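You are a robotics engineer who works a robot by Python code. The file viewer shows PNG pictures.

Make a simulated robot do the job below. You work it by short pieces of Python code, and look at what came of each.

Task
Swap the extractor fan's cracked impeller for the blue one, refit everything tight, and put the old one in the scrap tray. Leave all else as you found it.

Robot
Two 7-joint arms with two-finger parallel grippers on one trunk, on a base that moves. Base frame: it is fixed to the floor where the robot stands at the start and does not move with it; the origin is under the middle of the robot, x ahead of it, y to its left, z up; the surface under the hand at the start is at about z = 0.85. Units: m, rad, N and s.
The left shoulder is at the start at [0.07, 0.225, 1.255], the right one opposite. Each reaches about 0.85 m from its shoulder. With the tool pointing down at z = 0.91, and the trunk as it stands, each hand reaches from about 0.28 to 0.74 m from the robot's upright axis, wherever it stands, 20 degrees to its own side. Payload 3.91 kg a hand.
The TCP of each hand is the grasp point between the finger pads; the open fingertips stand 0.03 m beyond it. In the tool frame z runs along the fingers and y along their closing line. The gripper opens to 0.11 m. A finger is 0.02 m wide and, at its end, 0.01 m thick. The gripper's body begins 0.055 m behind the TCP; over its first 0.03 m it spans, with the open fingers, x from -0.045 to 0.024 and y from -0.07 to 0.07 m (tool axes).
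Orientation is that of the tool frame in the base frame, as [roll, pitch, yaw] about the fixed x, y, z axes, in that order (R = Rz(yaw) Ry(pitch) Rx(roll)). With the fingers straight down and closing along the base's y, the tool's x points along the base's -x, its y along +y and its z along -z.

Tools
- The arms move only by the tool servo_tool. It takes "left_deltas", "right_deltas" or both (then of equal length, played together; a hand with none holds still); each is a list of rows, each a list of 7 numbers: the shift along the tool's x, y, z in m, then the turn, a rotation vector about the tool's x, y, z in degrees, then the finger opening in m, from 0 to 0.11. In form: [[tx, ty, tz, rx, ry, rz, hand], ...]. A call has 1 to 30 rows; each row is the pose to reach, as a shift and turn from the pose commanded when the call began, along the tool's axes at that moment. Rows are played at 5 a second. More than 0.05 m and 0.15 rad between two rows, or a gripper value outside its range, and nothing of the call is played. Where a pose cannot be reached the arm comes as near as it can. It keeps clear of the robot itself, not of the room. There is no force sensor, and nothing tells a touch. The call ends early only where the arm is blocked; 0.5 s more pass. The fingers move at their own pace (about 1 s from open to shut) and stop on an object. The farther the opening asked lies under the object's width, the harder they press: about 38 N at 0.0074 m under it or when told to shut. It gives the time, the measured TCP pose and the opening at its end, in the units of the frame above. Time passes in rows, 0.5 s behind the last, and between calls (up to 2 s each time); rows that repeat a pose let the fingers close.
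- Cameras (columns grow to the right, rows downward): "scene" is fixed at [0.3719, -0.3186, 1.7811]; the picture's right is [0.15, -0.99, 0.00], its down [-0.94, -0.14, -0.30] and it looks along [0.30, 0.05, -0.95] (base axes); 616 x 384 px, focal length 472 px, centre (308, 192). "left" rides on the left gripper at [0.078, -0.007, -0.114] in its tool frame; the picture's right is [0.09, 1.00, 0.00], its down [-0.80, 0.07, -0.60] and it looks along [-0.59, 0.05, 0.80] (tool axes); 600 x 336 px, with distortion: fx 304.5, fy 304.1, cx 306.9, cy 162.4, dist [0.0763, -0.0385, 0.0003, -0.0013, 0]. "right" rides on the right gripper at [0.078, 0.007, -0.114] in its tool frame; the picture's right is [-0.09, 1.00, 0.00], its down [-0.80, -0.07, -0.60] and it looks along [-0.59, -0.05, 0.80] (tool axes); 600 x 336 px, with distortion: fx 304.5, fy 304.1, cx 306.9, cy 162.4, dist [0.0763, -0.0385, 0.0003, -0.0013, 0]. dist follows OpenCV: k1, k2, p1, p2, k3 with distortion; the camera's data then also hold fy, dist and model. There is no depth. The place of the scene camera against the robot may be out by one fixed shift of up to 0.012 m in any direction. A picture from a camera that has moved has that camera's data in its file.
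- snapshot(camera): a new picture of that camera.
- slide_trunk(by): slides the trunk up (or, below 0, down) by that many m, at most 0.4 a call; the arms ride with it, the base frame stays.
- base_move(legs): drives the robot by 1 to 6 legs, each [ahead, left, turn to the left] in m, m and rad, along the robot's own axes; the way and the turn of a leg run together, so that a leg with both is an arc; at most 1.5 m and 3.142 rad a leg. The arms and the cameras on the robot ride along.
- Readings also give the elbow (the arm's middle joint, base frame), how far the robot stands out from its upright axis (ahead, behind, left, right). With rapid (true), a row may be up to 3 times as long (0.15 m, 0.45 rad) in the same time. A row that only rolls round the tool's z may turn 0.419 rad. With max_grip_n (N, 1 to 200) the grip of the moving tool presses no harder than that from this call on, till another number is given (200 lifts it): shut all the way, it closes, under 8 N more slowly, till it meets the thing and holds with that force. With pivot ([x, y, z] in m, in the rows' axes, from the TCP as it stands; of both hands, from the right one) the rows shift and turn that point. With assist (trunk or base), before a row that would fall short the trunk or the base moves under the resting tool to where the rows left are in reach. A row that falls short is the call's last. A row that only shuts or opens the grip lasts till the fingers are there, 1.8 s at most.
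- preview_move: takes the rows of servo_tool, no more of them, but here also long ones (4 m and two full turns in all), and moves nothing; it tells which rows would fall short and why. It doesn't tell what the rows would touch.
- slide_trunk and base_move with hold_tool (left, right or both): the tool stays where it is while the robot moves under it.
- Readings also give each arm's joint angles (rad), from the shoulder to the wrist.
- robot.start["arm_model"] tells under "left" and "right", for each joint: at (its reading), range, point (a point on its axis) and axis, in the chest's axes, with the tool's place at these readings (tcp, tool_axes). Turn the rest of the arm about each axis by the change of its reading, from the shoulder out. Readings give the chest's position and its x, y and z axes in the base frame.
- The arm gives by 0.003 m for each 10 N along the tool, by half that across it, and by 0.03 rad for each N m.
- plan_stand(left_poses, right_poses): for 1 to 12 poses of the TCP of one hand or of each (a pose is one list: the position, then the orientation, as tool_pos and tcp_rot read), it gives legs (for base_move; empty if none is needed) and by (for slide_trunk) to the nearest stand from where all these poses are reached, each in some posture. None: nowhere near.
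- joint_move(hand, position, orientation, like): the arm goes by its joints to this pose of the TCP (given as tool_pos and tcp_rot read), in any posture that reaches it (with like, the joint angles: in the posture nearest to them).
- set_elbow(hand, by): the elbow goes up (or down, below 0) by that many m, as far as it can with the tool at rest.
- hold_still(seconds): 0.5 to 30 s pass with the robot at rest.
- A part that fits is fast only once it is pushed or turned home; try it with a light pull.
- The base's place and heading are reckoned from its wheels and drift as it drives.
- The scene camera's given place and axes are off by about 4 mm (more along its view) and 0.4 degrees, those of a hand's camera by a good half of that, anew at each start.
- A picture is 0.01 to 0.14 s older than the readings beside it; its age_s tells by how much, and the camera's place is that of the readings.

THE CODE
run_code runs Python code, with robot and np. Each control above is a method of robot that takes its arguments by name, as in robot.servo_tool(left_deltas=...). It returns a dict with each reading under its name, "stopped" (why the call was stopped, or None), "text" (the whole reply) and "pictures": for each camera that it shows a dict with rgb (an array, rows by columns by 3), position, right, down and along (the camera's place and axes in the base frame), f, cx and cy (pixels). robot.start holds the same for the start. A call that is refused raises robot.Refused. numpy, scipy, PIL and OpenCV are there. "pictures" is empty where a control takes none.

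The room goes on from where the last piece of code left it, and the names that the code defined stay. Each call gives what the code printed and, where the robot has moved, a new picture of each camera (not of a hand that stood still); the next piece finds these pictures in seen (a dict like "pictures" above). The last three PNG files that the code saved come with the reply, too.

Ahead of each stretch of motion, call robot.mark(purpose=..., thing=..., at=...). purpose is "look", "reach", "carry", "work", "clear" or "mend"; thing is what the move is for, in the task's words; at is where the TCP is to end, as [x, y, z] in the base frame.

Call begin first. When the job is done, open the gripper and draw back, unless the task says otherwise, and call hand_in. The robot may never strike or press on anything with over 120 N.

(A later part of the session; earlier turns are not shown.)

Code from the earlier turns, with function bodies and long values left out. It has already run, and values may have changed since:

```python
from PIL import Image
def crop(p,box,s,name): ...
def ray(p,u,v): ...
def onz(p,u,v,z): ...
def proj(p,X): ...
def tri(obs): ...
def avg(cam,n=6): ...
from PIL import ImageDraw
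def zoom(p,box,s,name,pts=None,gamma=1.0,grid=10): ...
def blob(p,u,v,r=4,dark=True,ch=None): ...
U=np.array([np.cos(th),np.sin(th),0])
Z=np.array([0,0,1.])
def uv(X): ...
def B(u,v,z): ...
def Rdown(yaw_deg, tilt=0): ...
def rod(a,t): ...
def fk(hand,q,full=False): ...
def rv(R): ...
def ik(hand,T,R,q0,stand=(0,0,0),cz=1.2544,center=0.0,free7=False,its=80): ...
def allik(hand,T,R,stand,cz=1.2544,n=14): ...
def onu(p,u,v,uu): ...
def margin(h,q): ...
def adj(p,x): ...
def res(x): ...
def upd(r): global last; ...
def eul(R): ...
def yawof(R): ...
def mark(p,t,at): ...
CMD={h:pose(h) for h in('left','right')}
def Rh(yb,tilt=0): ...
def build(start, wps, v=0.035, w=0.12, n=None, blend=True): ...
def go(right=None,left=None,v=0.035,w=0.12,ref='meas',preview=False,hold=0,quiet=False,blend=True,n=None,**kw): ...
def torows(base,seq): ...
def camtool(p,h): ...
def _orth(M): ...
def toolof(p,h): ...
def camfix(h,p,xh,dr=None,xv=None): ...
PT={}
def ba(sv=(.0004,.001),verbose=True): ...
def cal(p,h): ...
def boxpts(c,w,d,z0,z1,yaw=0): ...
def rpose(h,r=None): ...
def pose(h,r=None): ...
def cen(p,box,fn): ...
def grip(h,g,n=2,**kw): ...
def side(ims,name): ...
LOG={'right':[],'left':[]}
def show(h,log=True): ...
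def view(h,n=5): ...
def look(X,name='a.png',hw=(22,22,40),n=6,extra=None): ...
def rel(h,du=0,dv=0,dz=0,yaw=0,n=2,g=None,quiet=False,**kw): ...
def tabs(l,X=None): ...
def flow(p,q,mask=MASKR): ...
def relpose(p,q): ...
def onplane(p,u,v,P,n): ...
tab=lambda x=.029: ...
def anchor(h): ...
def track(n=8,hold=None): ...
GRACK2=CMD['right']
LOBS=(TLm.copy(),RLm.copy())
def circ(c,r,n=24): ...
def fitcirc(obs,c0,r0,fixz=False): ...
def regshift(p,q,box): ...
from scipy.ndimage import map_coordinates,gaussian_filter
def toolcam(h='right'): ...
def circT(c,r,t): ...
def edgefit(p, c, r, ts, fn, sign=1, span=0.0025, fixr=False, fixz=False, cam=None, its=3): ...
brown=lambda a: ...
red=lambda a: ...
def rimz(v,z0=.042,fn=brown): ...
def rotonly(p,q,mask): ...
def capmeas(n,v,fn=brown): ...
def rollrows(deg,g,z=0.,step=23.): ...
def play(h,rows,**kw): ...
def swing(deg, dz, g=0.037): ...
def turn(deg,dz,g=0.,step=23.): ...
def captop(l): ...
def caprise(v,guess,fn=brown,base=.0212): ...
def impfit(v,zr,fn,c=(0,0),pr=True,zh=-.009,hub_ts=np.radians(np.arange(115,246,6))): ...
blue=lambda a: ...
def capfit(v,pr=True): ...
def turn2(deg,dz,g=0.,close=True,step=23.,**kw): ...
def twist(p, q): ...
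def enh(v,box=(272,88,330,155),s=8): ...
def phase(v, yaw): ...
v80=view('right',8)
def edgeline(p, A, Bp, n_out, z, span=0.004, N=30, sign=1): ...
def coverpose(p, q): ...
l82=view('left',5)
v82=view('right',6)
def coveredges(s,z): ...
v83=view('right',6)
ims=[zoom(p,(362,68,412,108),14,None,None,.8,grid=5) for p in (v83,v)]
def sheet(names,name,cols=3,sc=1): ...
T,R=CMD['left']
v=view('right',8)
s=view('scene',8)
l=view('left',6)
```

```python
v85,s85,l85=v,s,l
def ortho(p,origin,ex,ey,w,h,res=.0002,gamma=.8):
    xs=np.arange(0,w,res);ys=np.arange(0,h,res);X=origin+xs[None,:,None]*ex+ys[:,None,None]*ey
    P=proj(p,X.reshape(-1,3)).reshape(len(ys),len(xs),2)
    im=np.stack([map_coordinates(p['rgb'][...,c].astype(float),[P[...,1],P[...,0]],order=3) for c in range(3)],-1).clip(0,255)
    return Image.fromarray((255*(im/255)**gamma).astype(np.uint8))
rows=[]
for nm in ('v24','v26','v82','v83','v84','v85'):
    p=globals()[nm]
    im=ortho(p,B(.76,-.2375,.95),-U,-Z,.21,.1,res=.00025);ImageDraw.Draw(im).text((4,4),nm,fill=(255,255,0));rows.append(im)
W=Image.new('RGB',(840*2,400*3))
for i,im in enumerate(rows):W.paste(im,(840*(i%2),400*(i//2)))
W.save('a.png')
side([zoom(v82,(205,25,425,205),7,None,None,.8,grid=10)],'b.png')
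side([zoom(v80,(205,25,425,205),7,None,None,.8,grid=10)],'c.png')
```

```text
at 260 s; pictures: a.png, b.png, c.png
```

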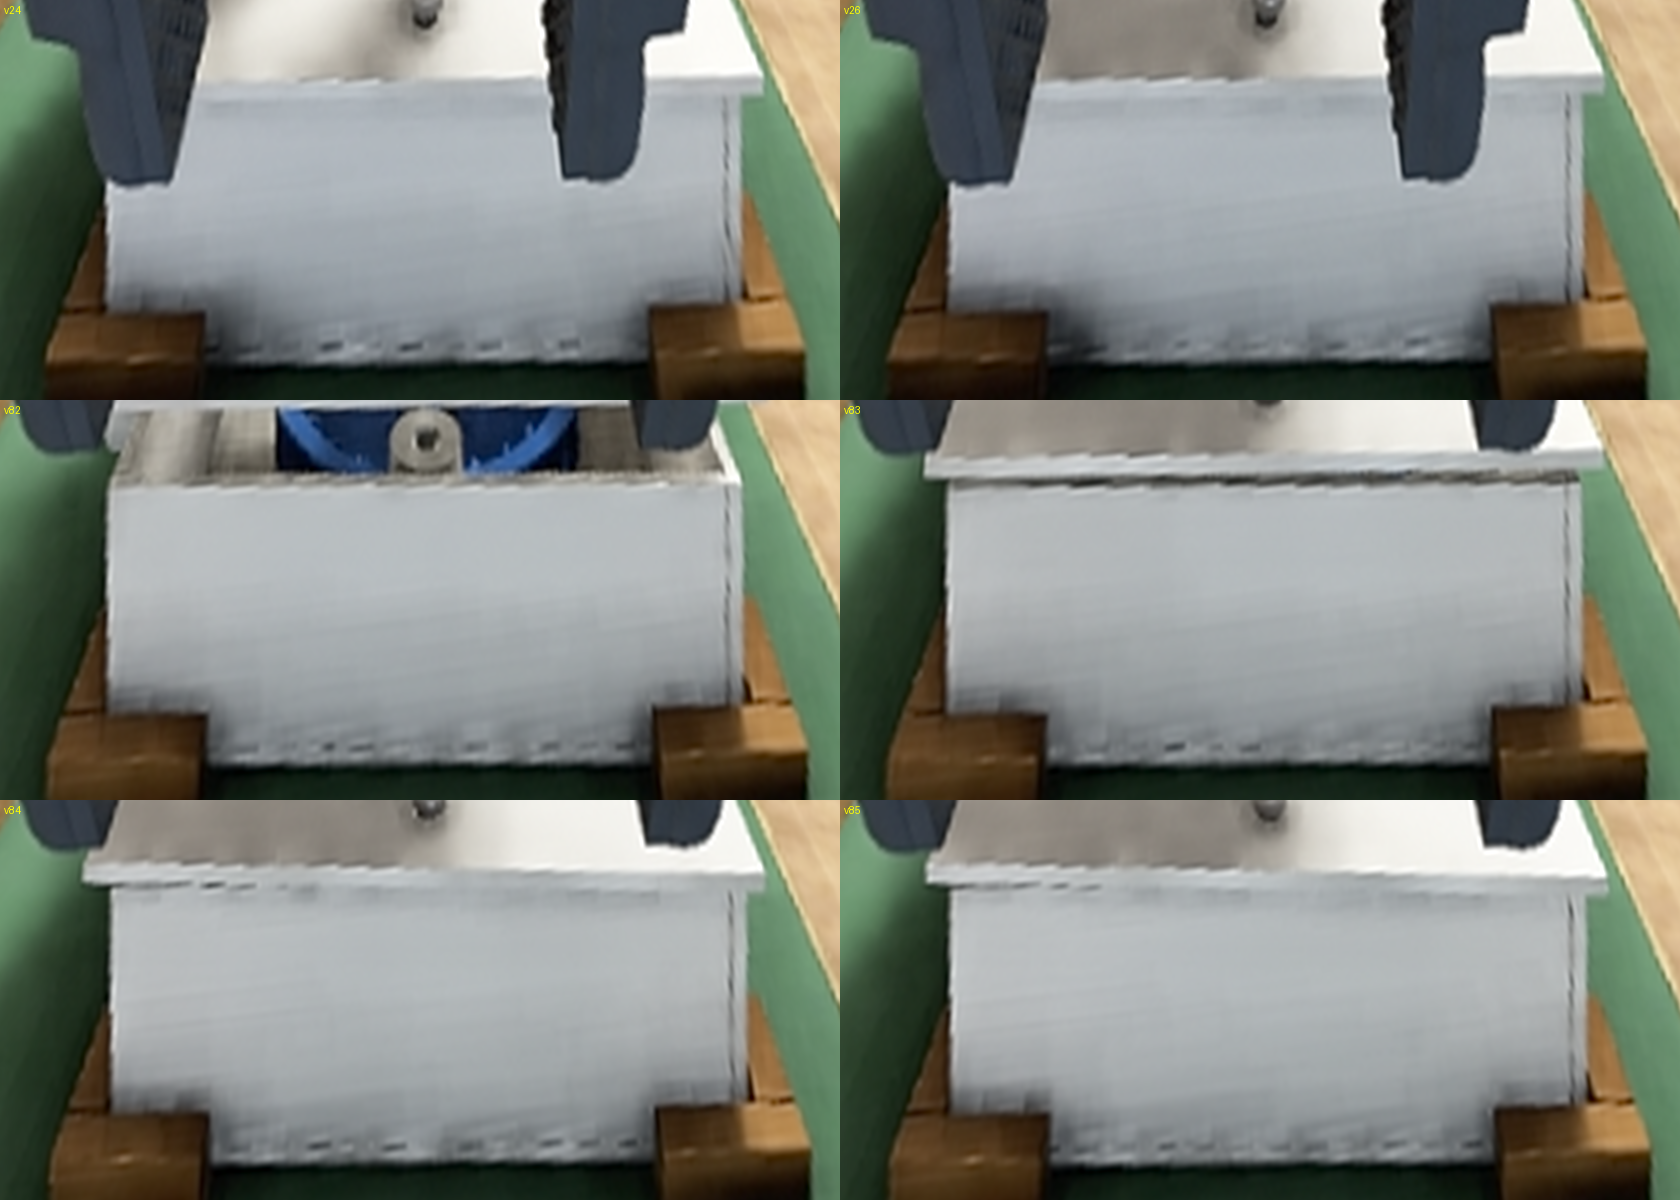

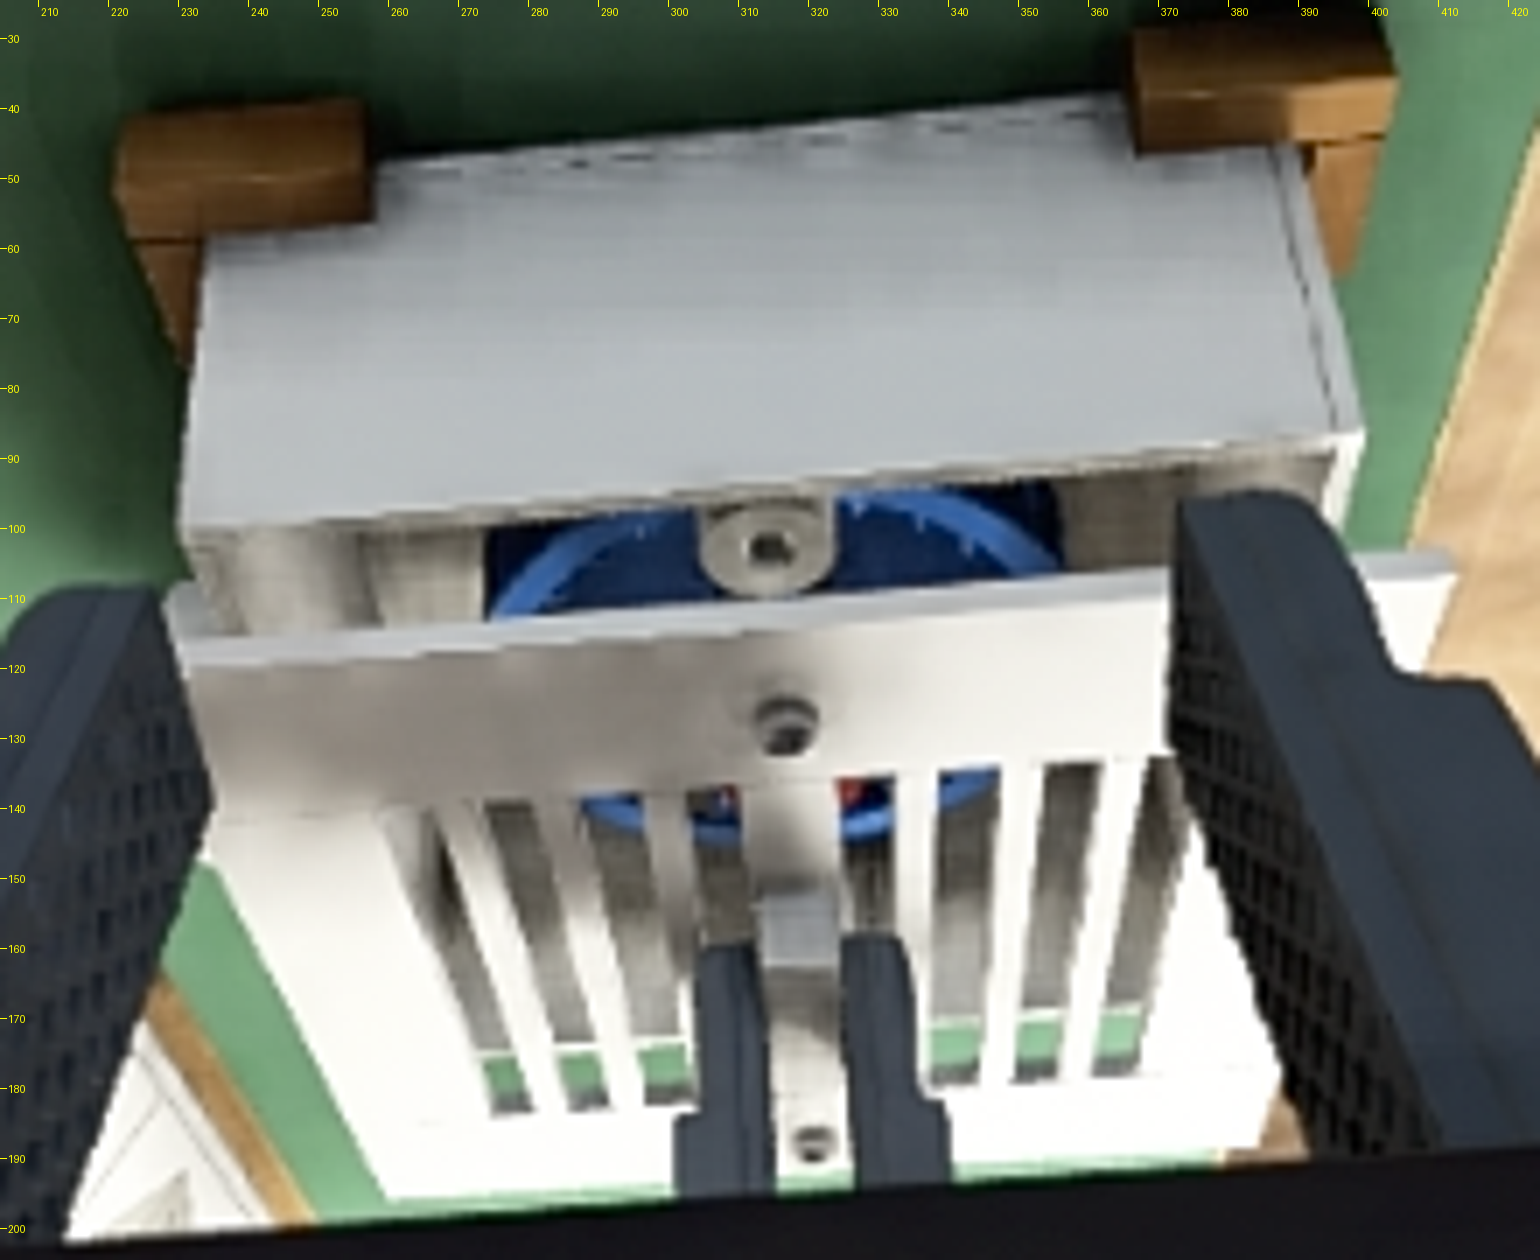

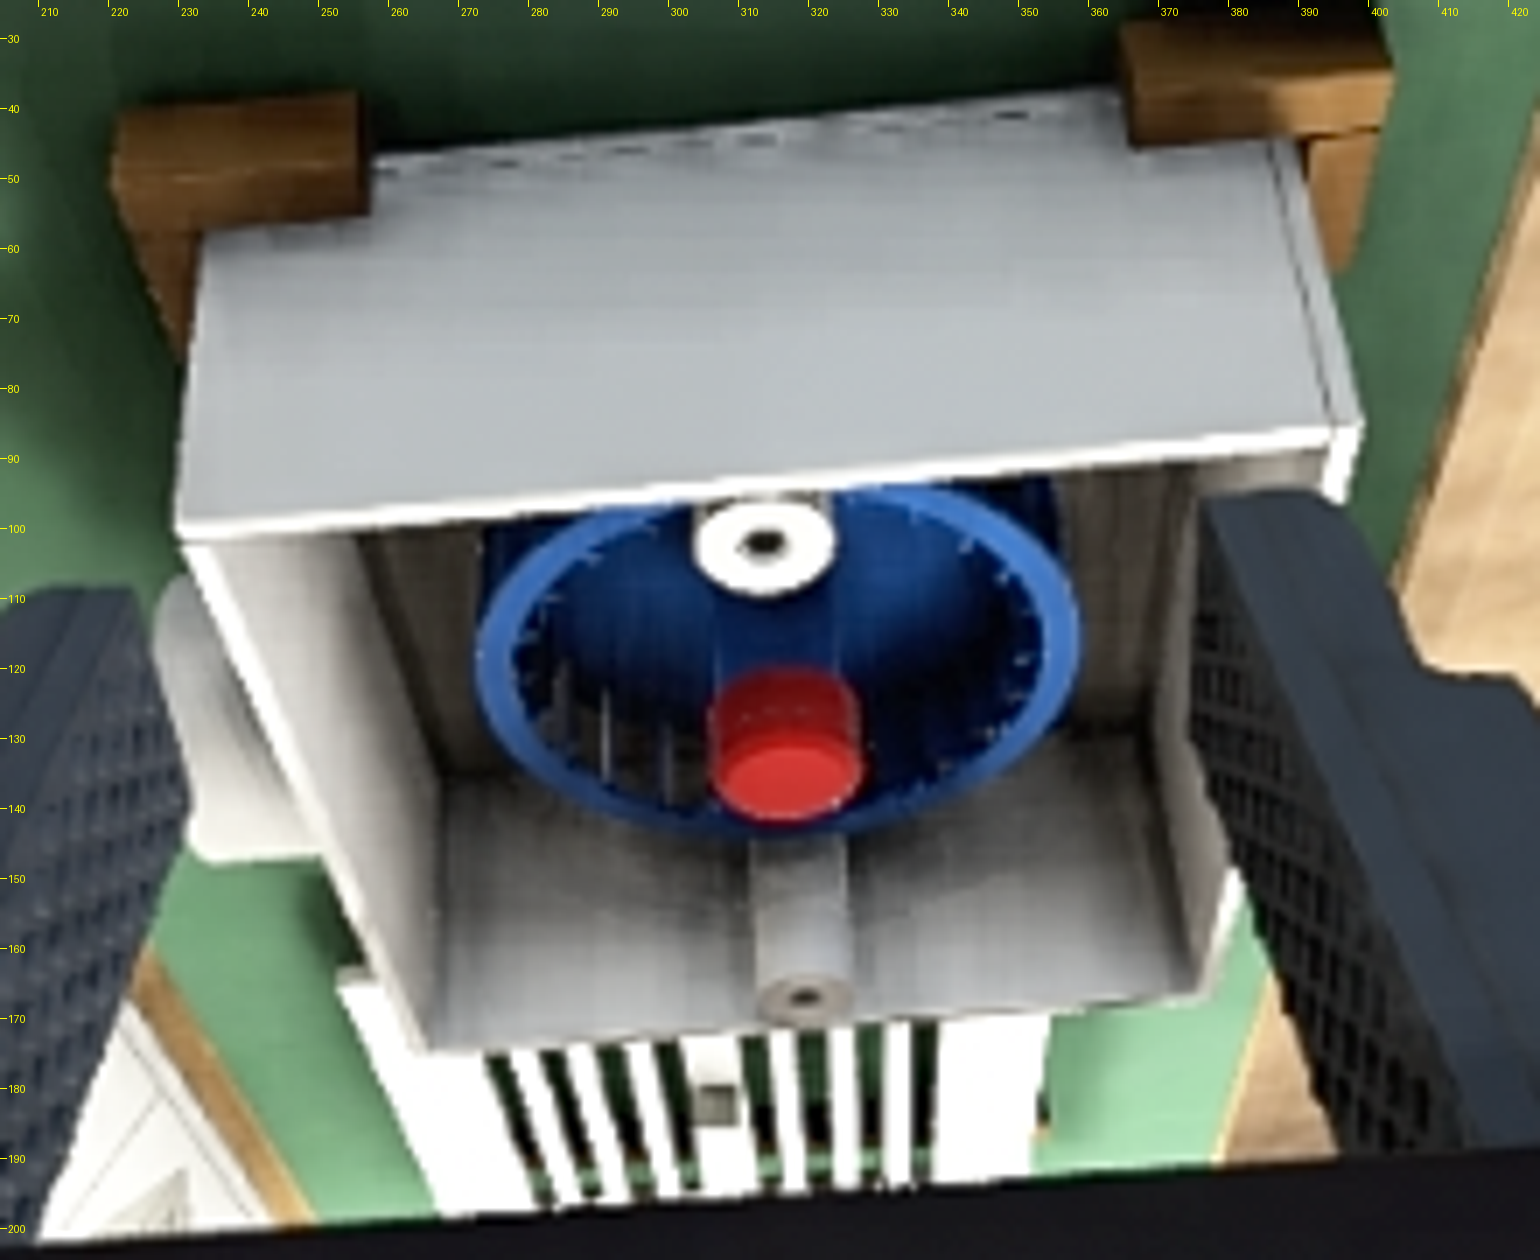

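```python
T,R=CMD['left']
mark('carry','grille',T+B(-.0013,0,0))
go(left=[(T+B(-.0007,0,.0012),R),(T+B(-.0014,0,.0012),R),(T+B(-.0014,0,0),R)],ref='cmd',n=4,blend=False,hold=1)
v=view('right',8); s=view('scene',8); l=view('left',6)
coveredges(s,.9335)
def orth(names,name='a.png'):
    W=Image.new('RGB',(840*2,400*((len(names)+1)//2)))
    for i,nm in enumerate(names):
        im=ortho(globals()[nm],B(.76,-.2375,.96),-U,-Z,.21,.1,res=.00025);ImageDraw.Draw(im).text((4,4),nm,fill=(255,255,0));W.paste(im,(840*(i%2),400*(i//2)))
    W.save(name)
orth(['v26','v83','v85','v'])
side([zoom(v,(205,25,415,205),7,None,None,.8,grid=10)],'b.png')
```

```text
t 260.8 5 rows
left cmd [ 0.6512 -0.1572  0.9659] yaw -90.3 | meas-cmd mm [ 0.6 -1.5  1. ] deg [ 0.06  0.2  -0.02] open 0.0113 q [ 1.566 -0.056 -1.981  1.419 -1.164  0.054  1.044]
left [1.21 0.16] right [-0.29  0.05] back [0.5  0.05] front [ 0.4 -0.1]  -> v 0.75  u 0.05
at 261 s; pictures: scene, a.png, b.png
```

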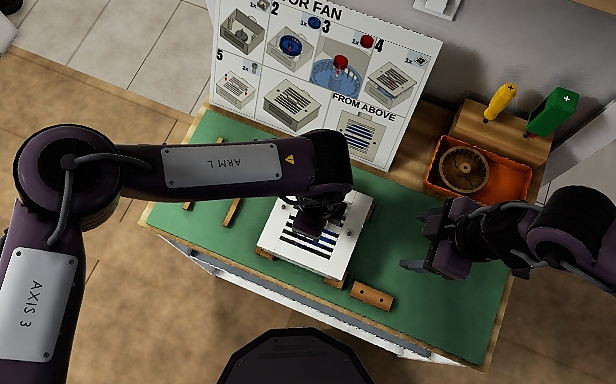

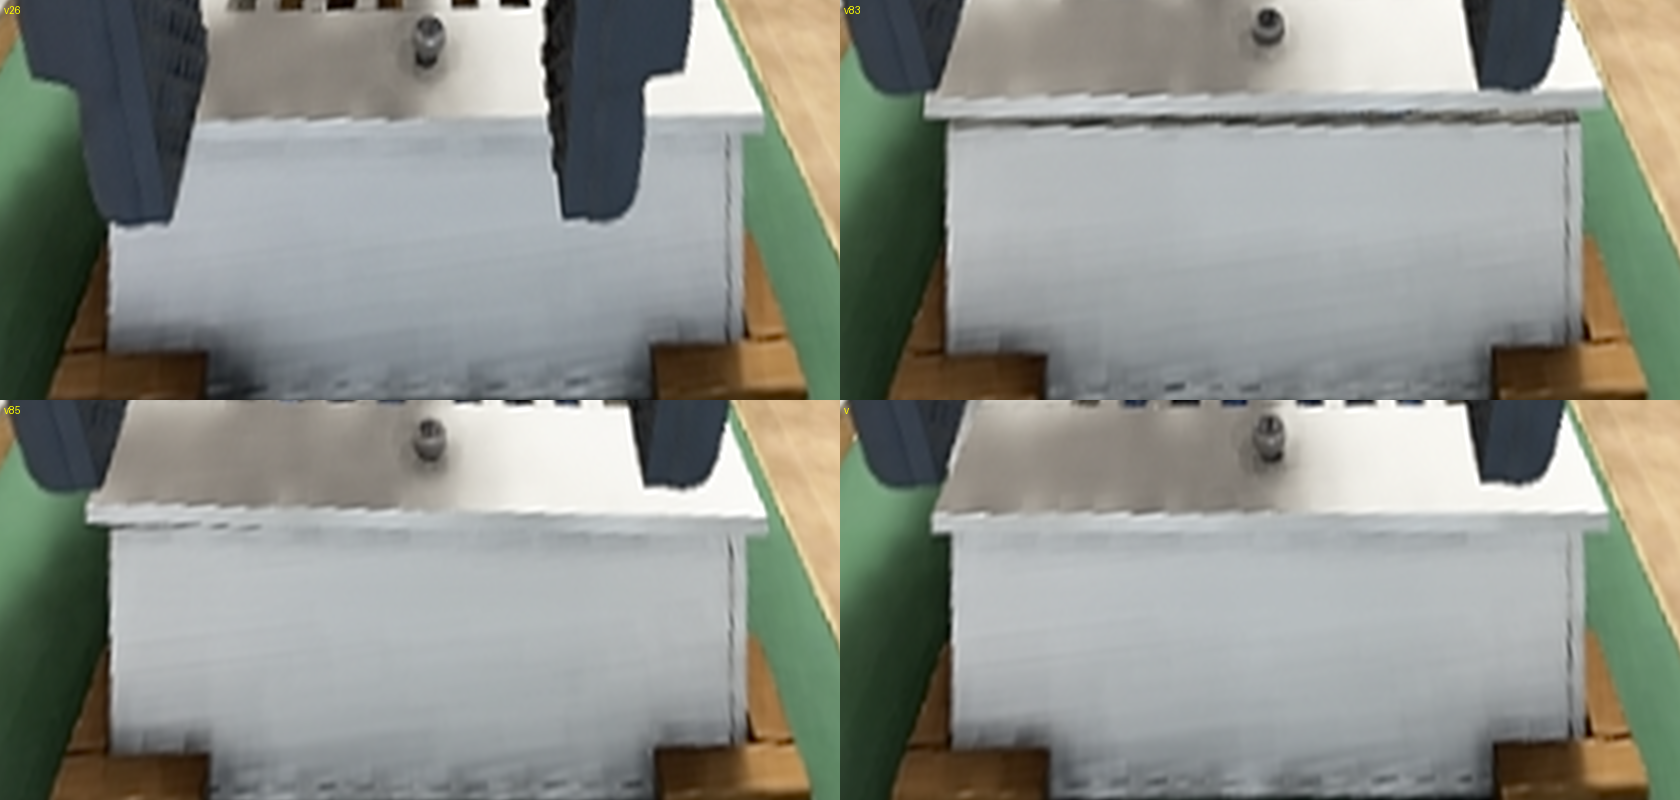

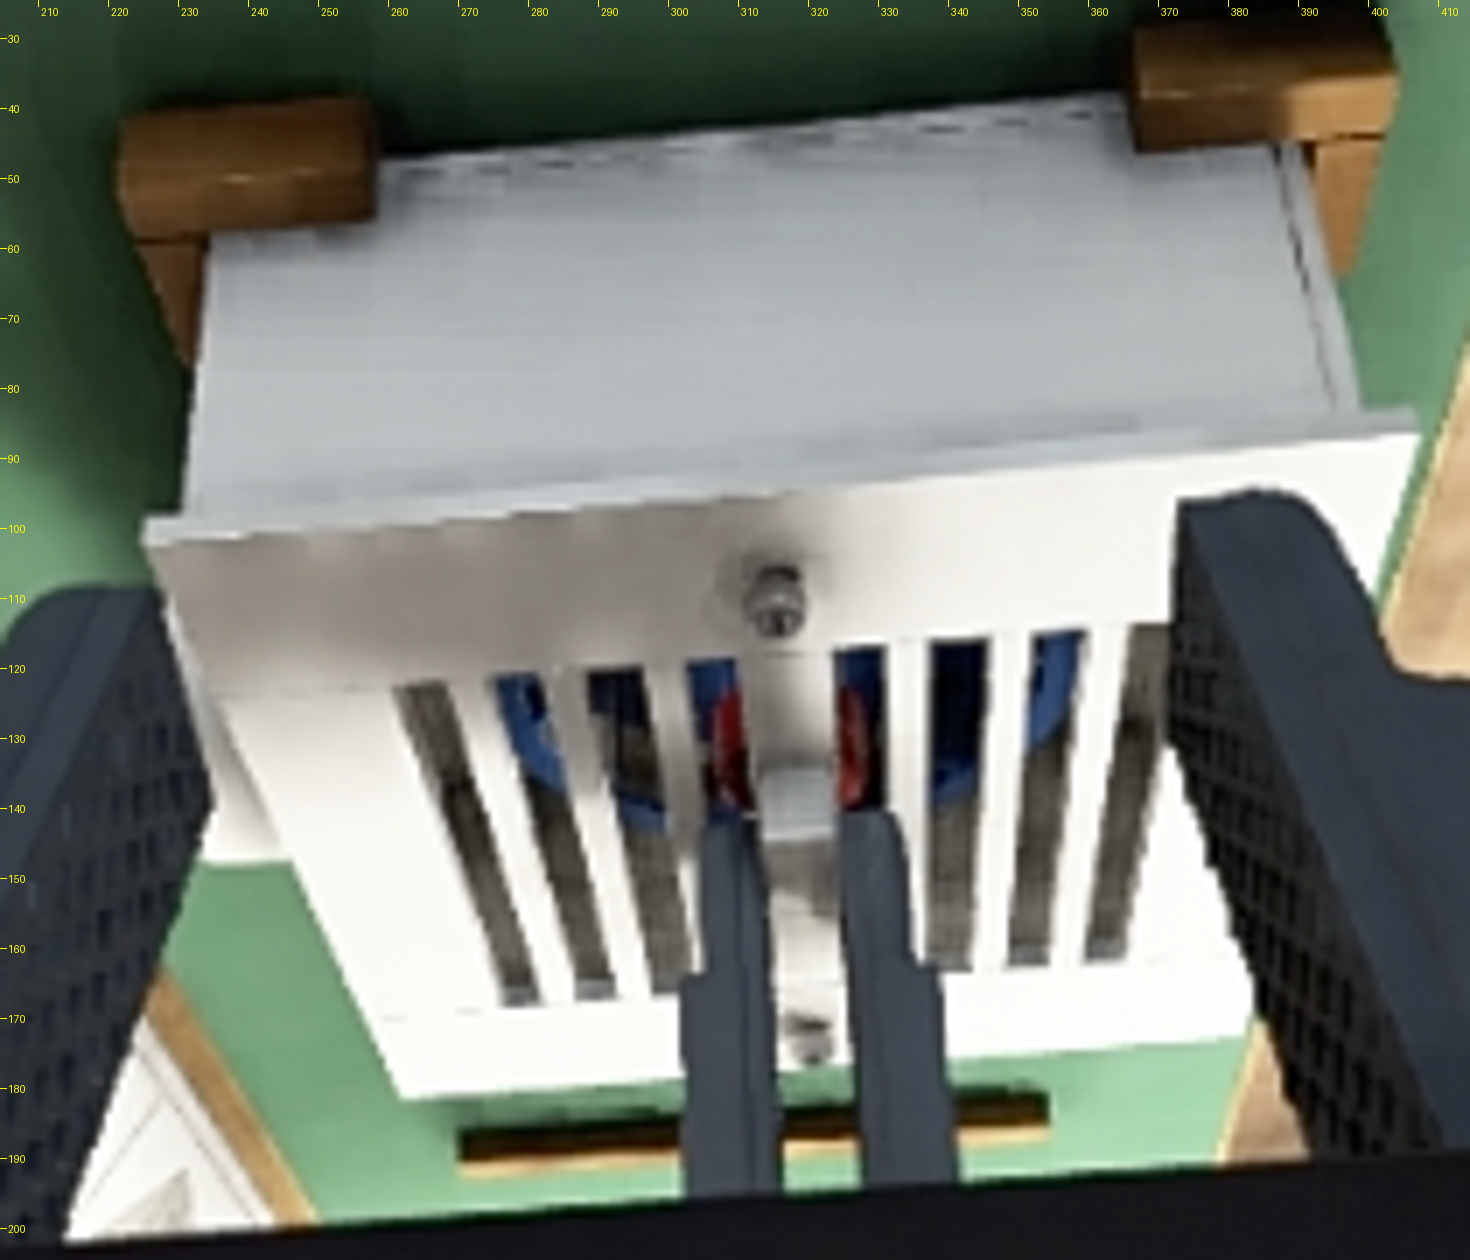

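```python
v86,s86,l86=v,s,l
T,R=CMD['left']
mark('work','grille',T-.001*Z)
rel('left',dz=-2.5,n=2,hold=1)
v=view('right',8); s=view('scene',8); l=view('left',6)
coveredges(s,.9335)
orth(['v26','v24','v86','v'])
```

```text
t 261.5 3 rows
left cmd [ 0.6512 -0.1572  0.9634] yaw -90.3 | meas-cmd mm [ 0.7 -1.5  3. ] deg [ 0.05  0.22 -0.03] open 0.0113 q [ 1.564 -0.058 -1.983  1.414 -1.162  0.056  1.04 ]
left [1.19 0.25] right [-0.32 -0.03] back [0.21 0.06] front [ 0.39 -0.09]  -> v 0.76  u -0.09
at 262 s; pictures: scene, a.png
```

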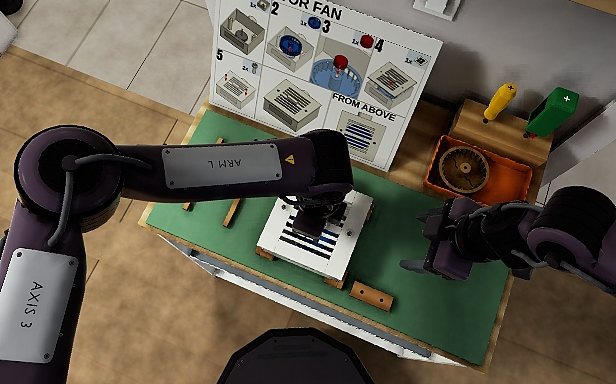

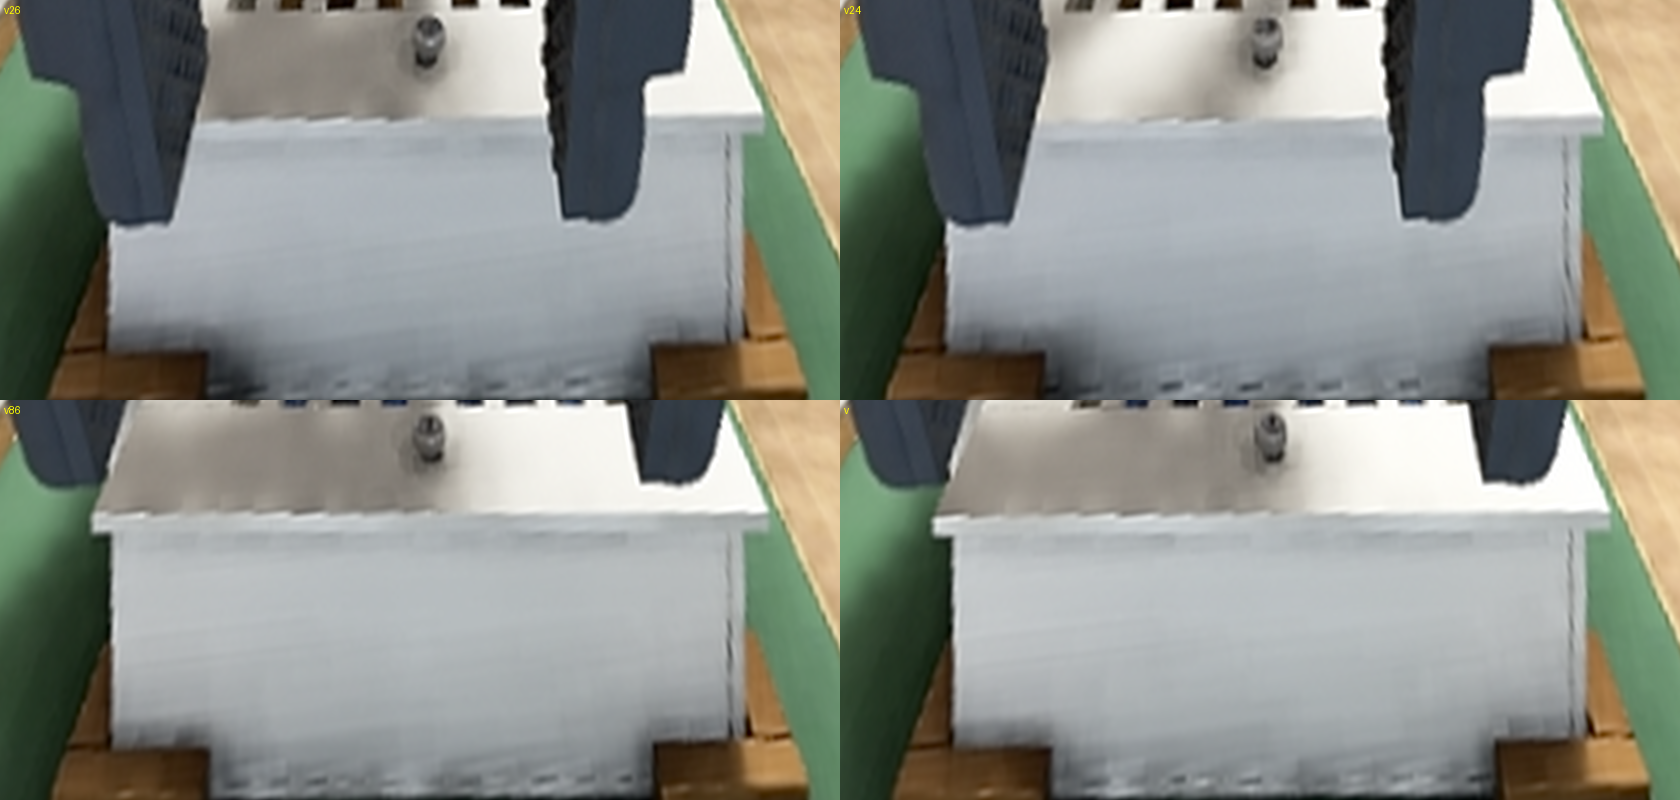

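```python
v87,s87,l87=v,s,l
T,R=CMD['left']
mark('clear','grille',T+.035*Z)
go(left=[(T+.0028*Z,R,0.0)],ref='cmd',n=1,quiet=True)
grip('left',.028,1)
go(left=[(T+.032*Z,R,.028)],ref='cmd',n=2,quiet=True)
print(LOBS[0],uv(LOBS[0]))
HOV=B(.9830,-.4835,1.117)
RW=[(B(.78,-.42,1.11),Rh(50,8),.07),(B(.90,-.465,1.122),Rh(14),.064),(HOV,Rh(0),.062)]
LW=[(B(.635,-.13,1.02),Rh(-87,6),.04),(LOBS[0],LOBS[1],.11)]
go(right=RW,left=LW,ref='cmd',preview=True);
s=view('scene',8);v=view('right',6);coveredges(s,.9335);orth(['v24','v'])
```

```text
t 263.0 opening 0.0281
[ 0.5527 -0.1144  1.0357] [0.5639 0.0235 1.0357]
16 rows; every row is in reach
left [1.19 0.23] right [-0.27  0.03] back [ 0.26 -0.37] front [ 0.41 -0.11]  -> v 0.73  u -0.07
at 264 s; pictures: scene, left, a.png
```

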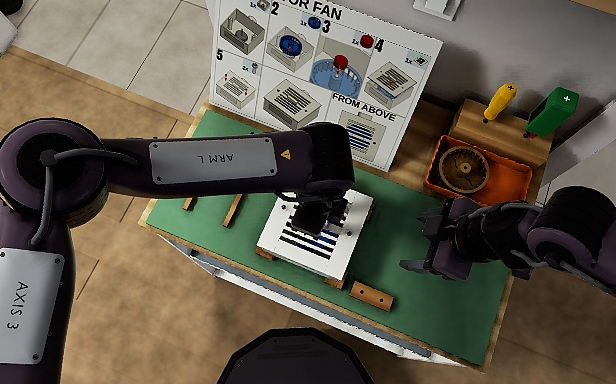

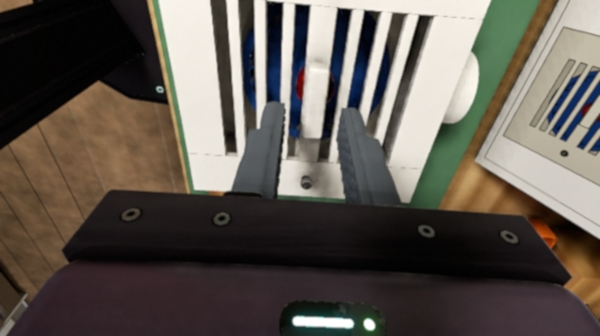

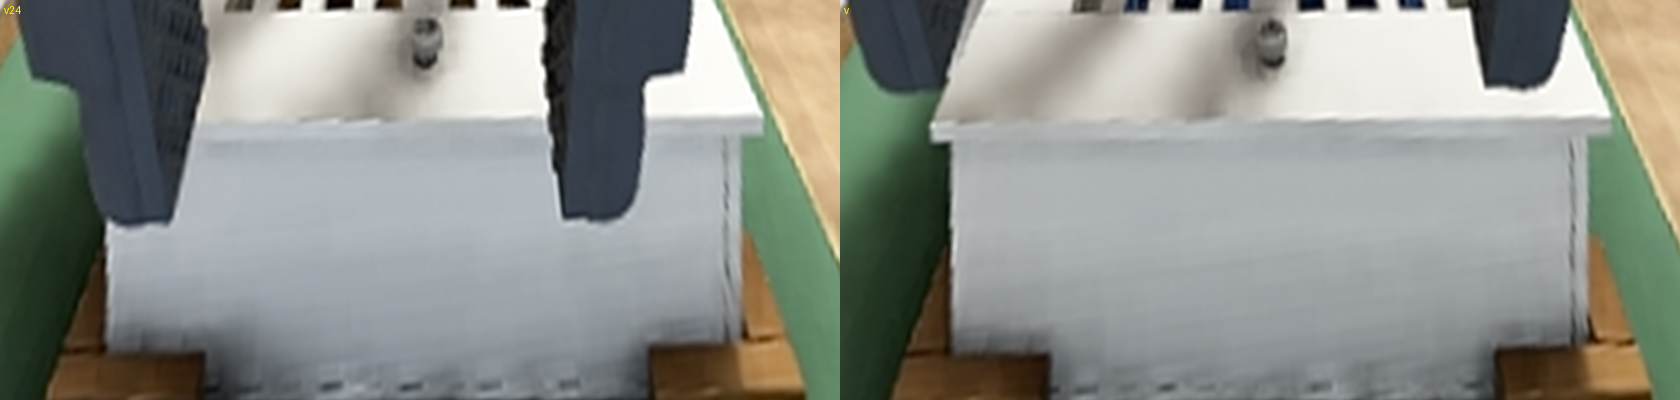

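```python
v88,s88=v,s
mark('reach','screwdriver',HOV)
go(right=RW,left=LW,ref='cmd')
s,l,v=look(B(.9824,-.4844,1.0744),hw=(30,40,70))
l88=l
print(uv(GRACK2))
side([zoom(l,(280,60,380,135),12,None,[proj(l,PT['screwL']),proj(l,PT['screwR'])],.8,grid=10)],'b.png')
```

```text
t 269.0 16 rows
right cmd [ 0.983  -0.4835  1.117 ] yaw -0.0 | meas-cmd mm [-1.4 -1.5 -2.7] deg [ 0.21  0.04 -0.18] open 0.0623 q [ 1.806  0.717 -2.185  0.646 -1.428  0.473  1.92 ]
left cmd [0.5639 0.0235 1.0357] yaw -70.0 | meas-cmd mm [-0.4 -0.9 -0.2] deg [ 0.27  0.03 -0.09] open 0.1091 q [ 1.445  1.117 -1.834  1.92  -0.719  0.424  0.754]
Traceback (most recent call last):
  File "code108", line 7, in <module>
    print(uv(GRACK2))
          ~~^^^^^^^^
  File "code4", line 15, in uv
    def uv(X): return np.array([X@U,X@V,X[2]])
                                ~^~
ValueError: setting an array element with a sequence. The requested array has an inhomogeneous shape after 2 dimensions. The detected shape was (2, 3) + inhomogeneous part.
at 269 s; pictures: scene, right, left, a.png
```

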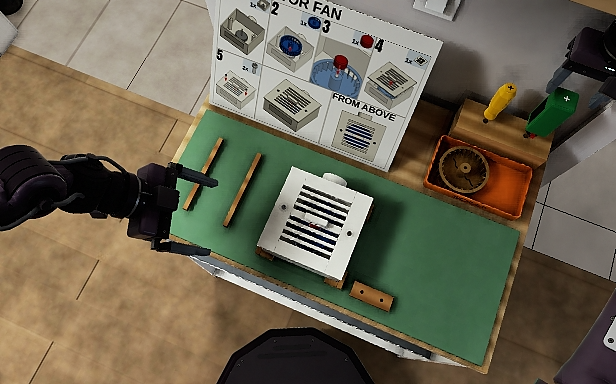

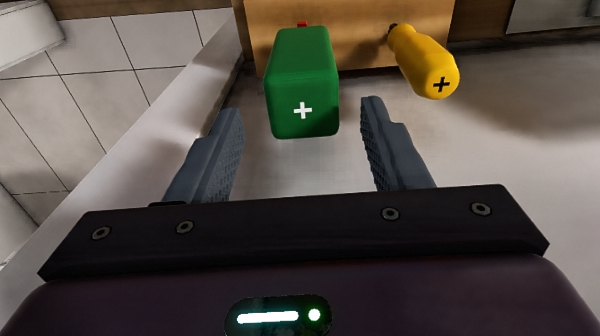

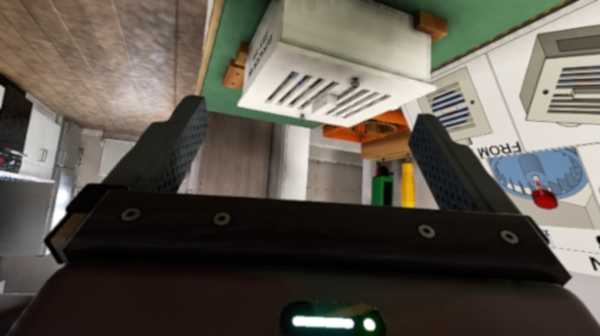

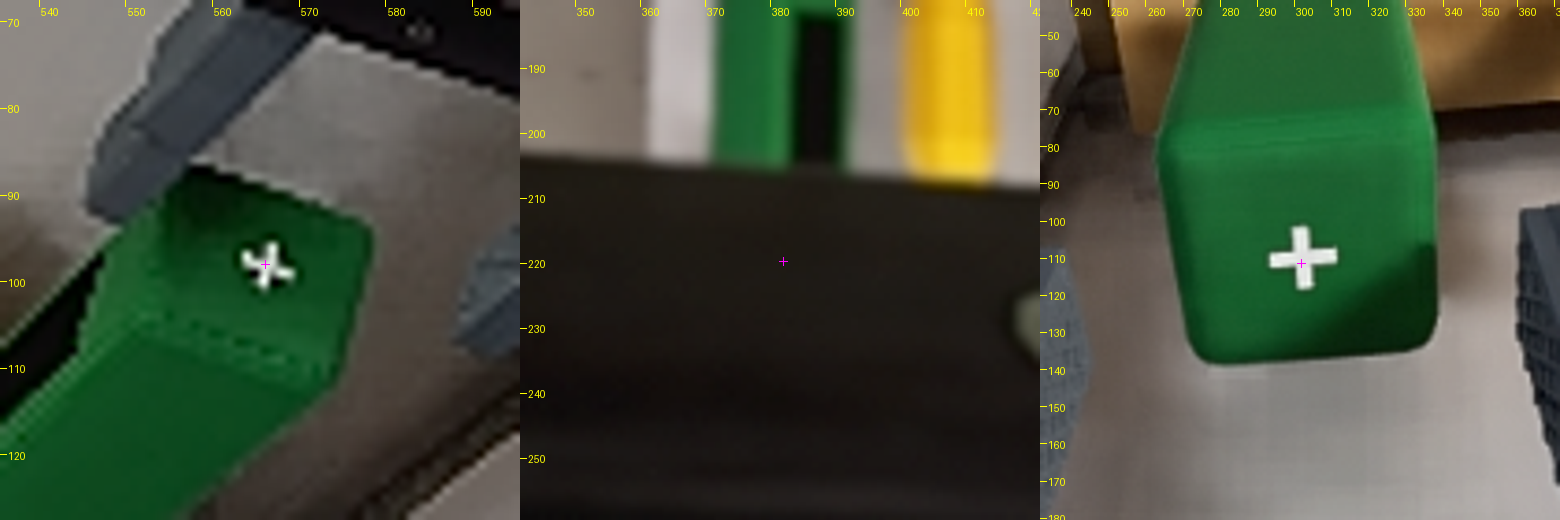

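```python
v89,s89=v,s
print(uv(GRACK2[0]))
print(np.round(LOG['right'][:45],1).tolist())
for nm in ('R1','R2','R3','R4','R5','R6','v7','v8','v9','v10','v11','v12','v13','v14','v15','v16','v17','v18','v19','v20','v21','v22','v23','v89'):
    p=globals()[nm]; print(nm, np.round(uv(p['T']),4) if 'T' in p else None)
sheet(['R2','R3','R4','R5','R6','v7','v8','v9','v10','v11','v12','v13'],'a.png')
sheet(['v14','v15','v16','v17','v18','v19','v20','v21','v22','v23','v89'],'b.png')
side([zoom(l88,(280,60,380,135),12,None,[proj(l88,PT['screwL']),proj(l88,PT['screwR'])],.8,grid=10)],'c.png')
```

```text
[ 0.9835 -0.4829  1.0338]
[[-0.2, -1.6, -0.3], [-0.3, -0.3, 0.6], [-0.3, -1.3, -0.9], [-0.9, -0.0, 2.2], [-0.7, 0.1, 2.1], [0.6, 0.1, 4.8], [-1.8, 0.5, 5.0], [-1.8, 0.5, 5.0], [-0.4, -1.1, 0.8], [0.4, -0.5, 0.8], [0.4, -0.5, 0.8], [-0.5, 0.8, 0.0], [-0.7, 1.0, 4.5], [-0.2, -0.5, 0.2], [-0.4, 0.4, -1.2], [-0.2, -0.4, 8.4], [-1.0, -2.3, -0.8], [-1.9, -1.1, -0.7], [-1.8, -1.6, -1.3], [0.0, 0.3, -1.5], [-0.2, 0.6, -2.0], [0.4, 0.6, -0.2], [0.3, 0.5, -0.1], [-0.4, -0.1, -4.2], [0.0, -0.7, 0.2], [0.3, 0.2, 0.9], [1.0, 0.4, 0.4], [-0.4, -0.4, -2.2], [-0.7, 0.7, -0.3], [0.9, 2.2, -9.3], [0.8, -0.8, -1.1], [0.4, -0.4, 0.5], [0.2, -0.0, -0.6], [-0.5, 1.2, -1.5], [-0.3, 0.6, -1.7], [-1.1, 0.9, -2.3], [-0.1, 0.9, -0.1], [0.1, 1.3, -1.1], [-0.0, -0.4, -0.7], [0.1, -0.0, 4.1], [-0.2, 0.1, -1.3], [-1.0, -0.1, -1.0], [0.1, 0.7, -0.4], [-0.2, 1.5, -0.9], [-0.2, 0.6, -1.3]]
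R1 None
R2 None
R3 None
R4 None
R5 None
R6 None
v7 [ 0.8598 -0.4216  1.1347]
v8 [ 0.6531 -0.2248  1.1218]
v9 [ 0.6549 -0.2267  1.1169]
v10 [ 0.6543 -0.2249  1.1129]
v11 [ 0.6545 -0.2247  1.1128]
v12 [ 0.6559 -0.2247  1.1119]
v13 [ 0.6403 -0.0188  1.1017]
v14 [ 0.6365 -0.0025  1.0946]
v15 [ 0.6564 -0.0933  1.1203]
v16 [ 0.656  -0.0919  1.112 ]
v17 [ 0.6563 -0.0925  1.1135]
v18 [ 0.6563 -0.0933  1.1407]
v19 [ 0.6549 -0.2236  1.1173]
v20 [ 0.6558 -0.2252  1.116 ]
v21 [ 0.982  -0.4858  1.1032]
v22 [ 0.9815 -0.4841  1.0323]
v23 [ 0.9817 -0.4845  1.1155]
v89 [ 0.9816 -0.485   1.1143]
at 269 s; pictures: a.png, b.png, c.png
```

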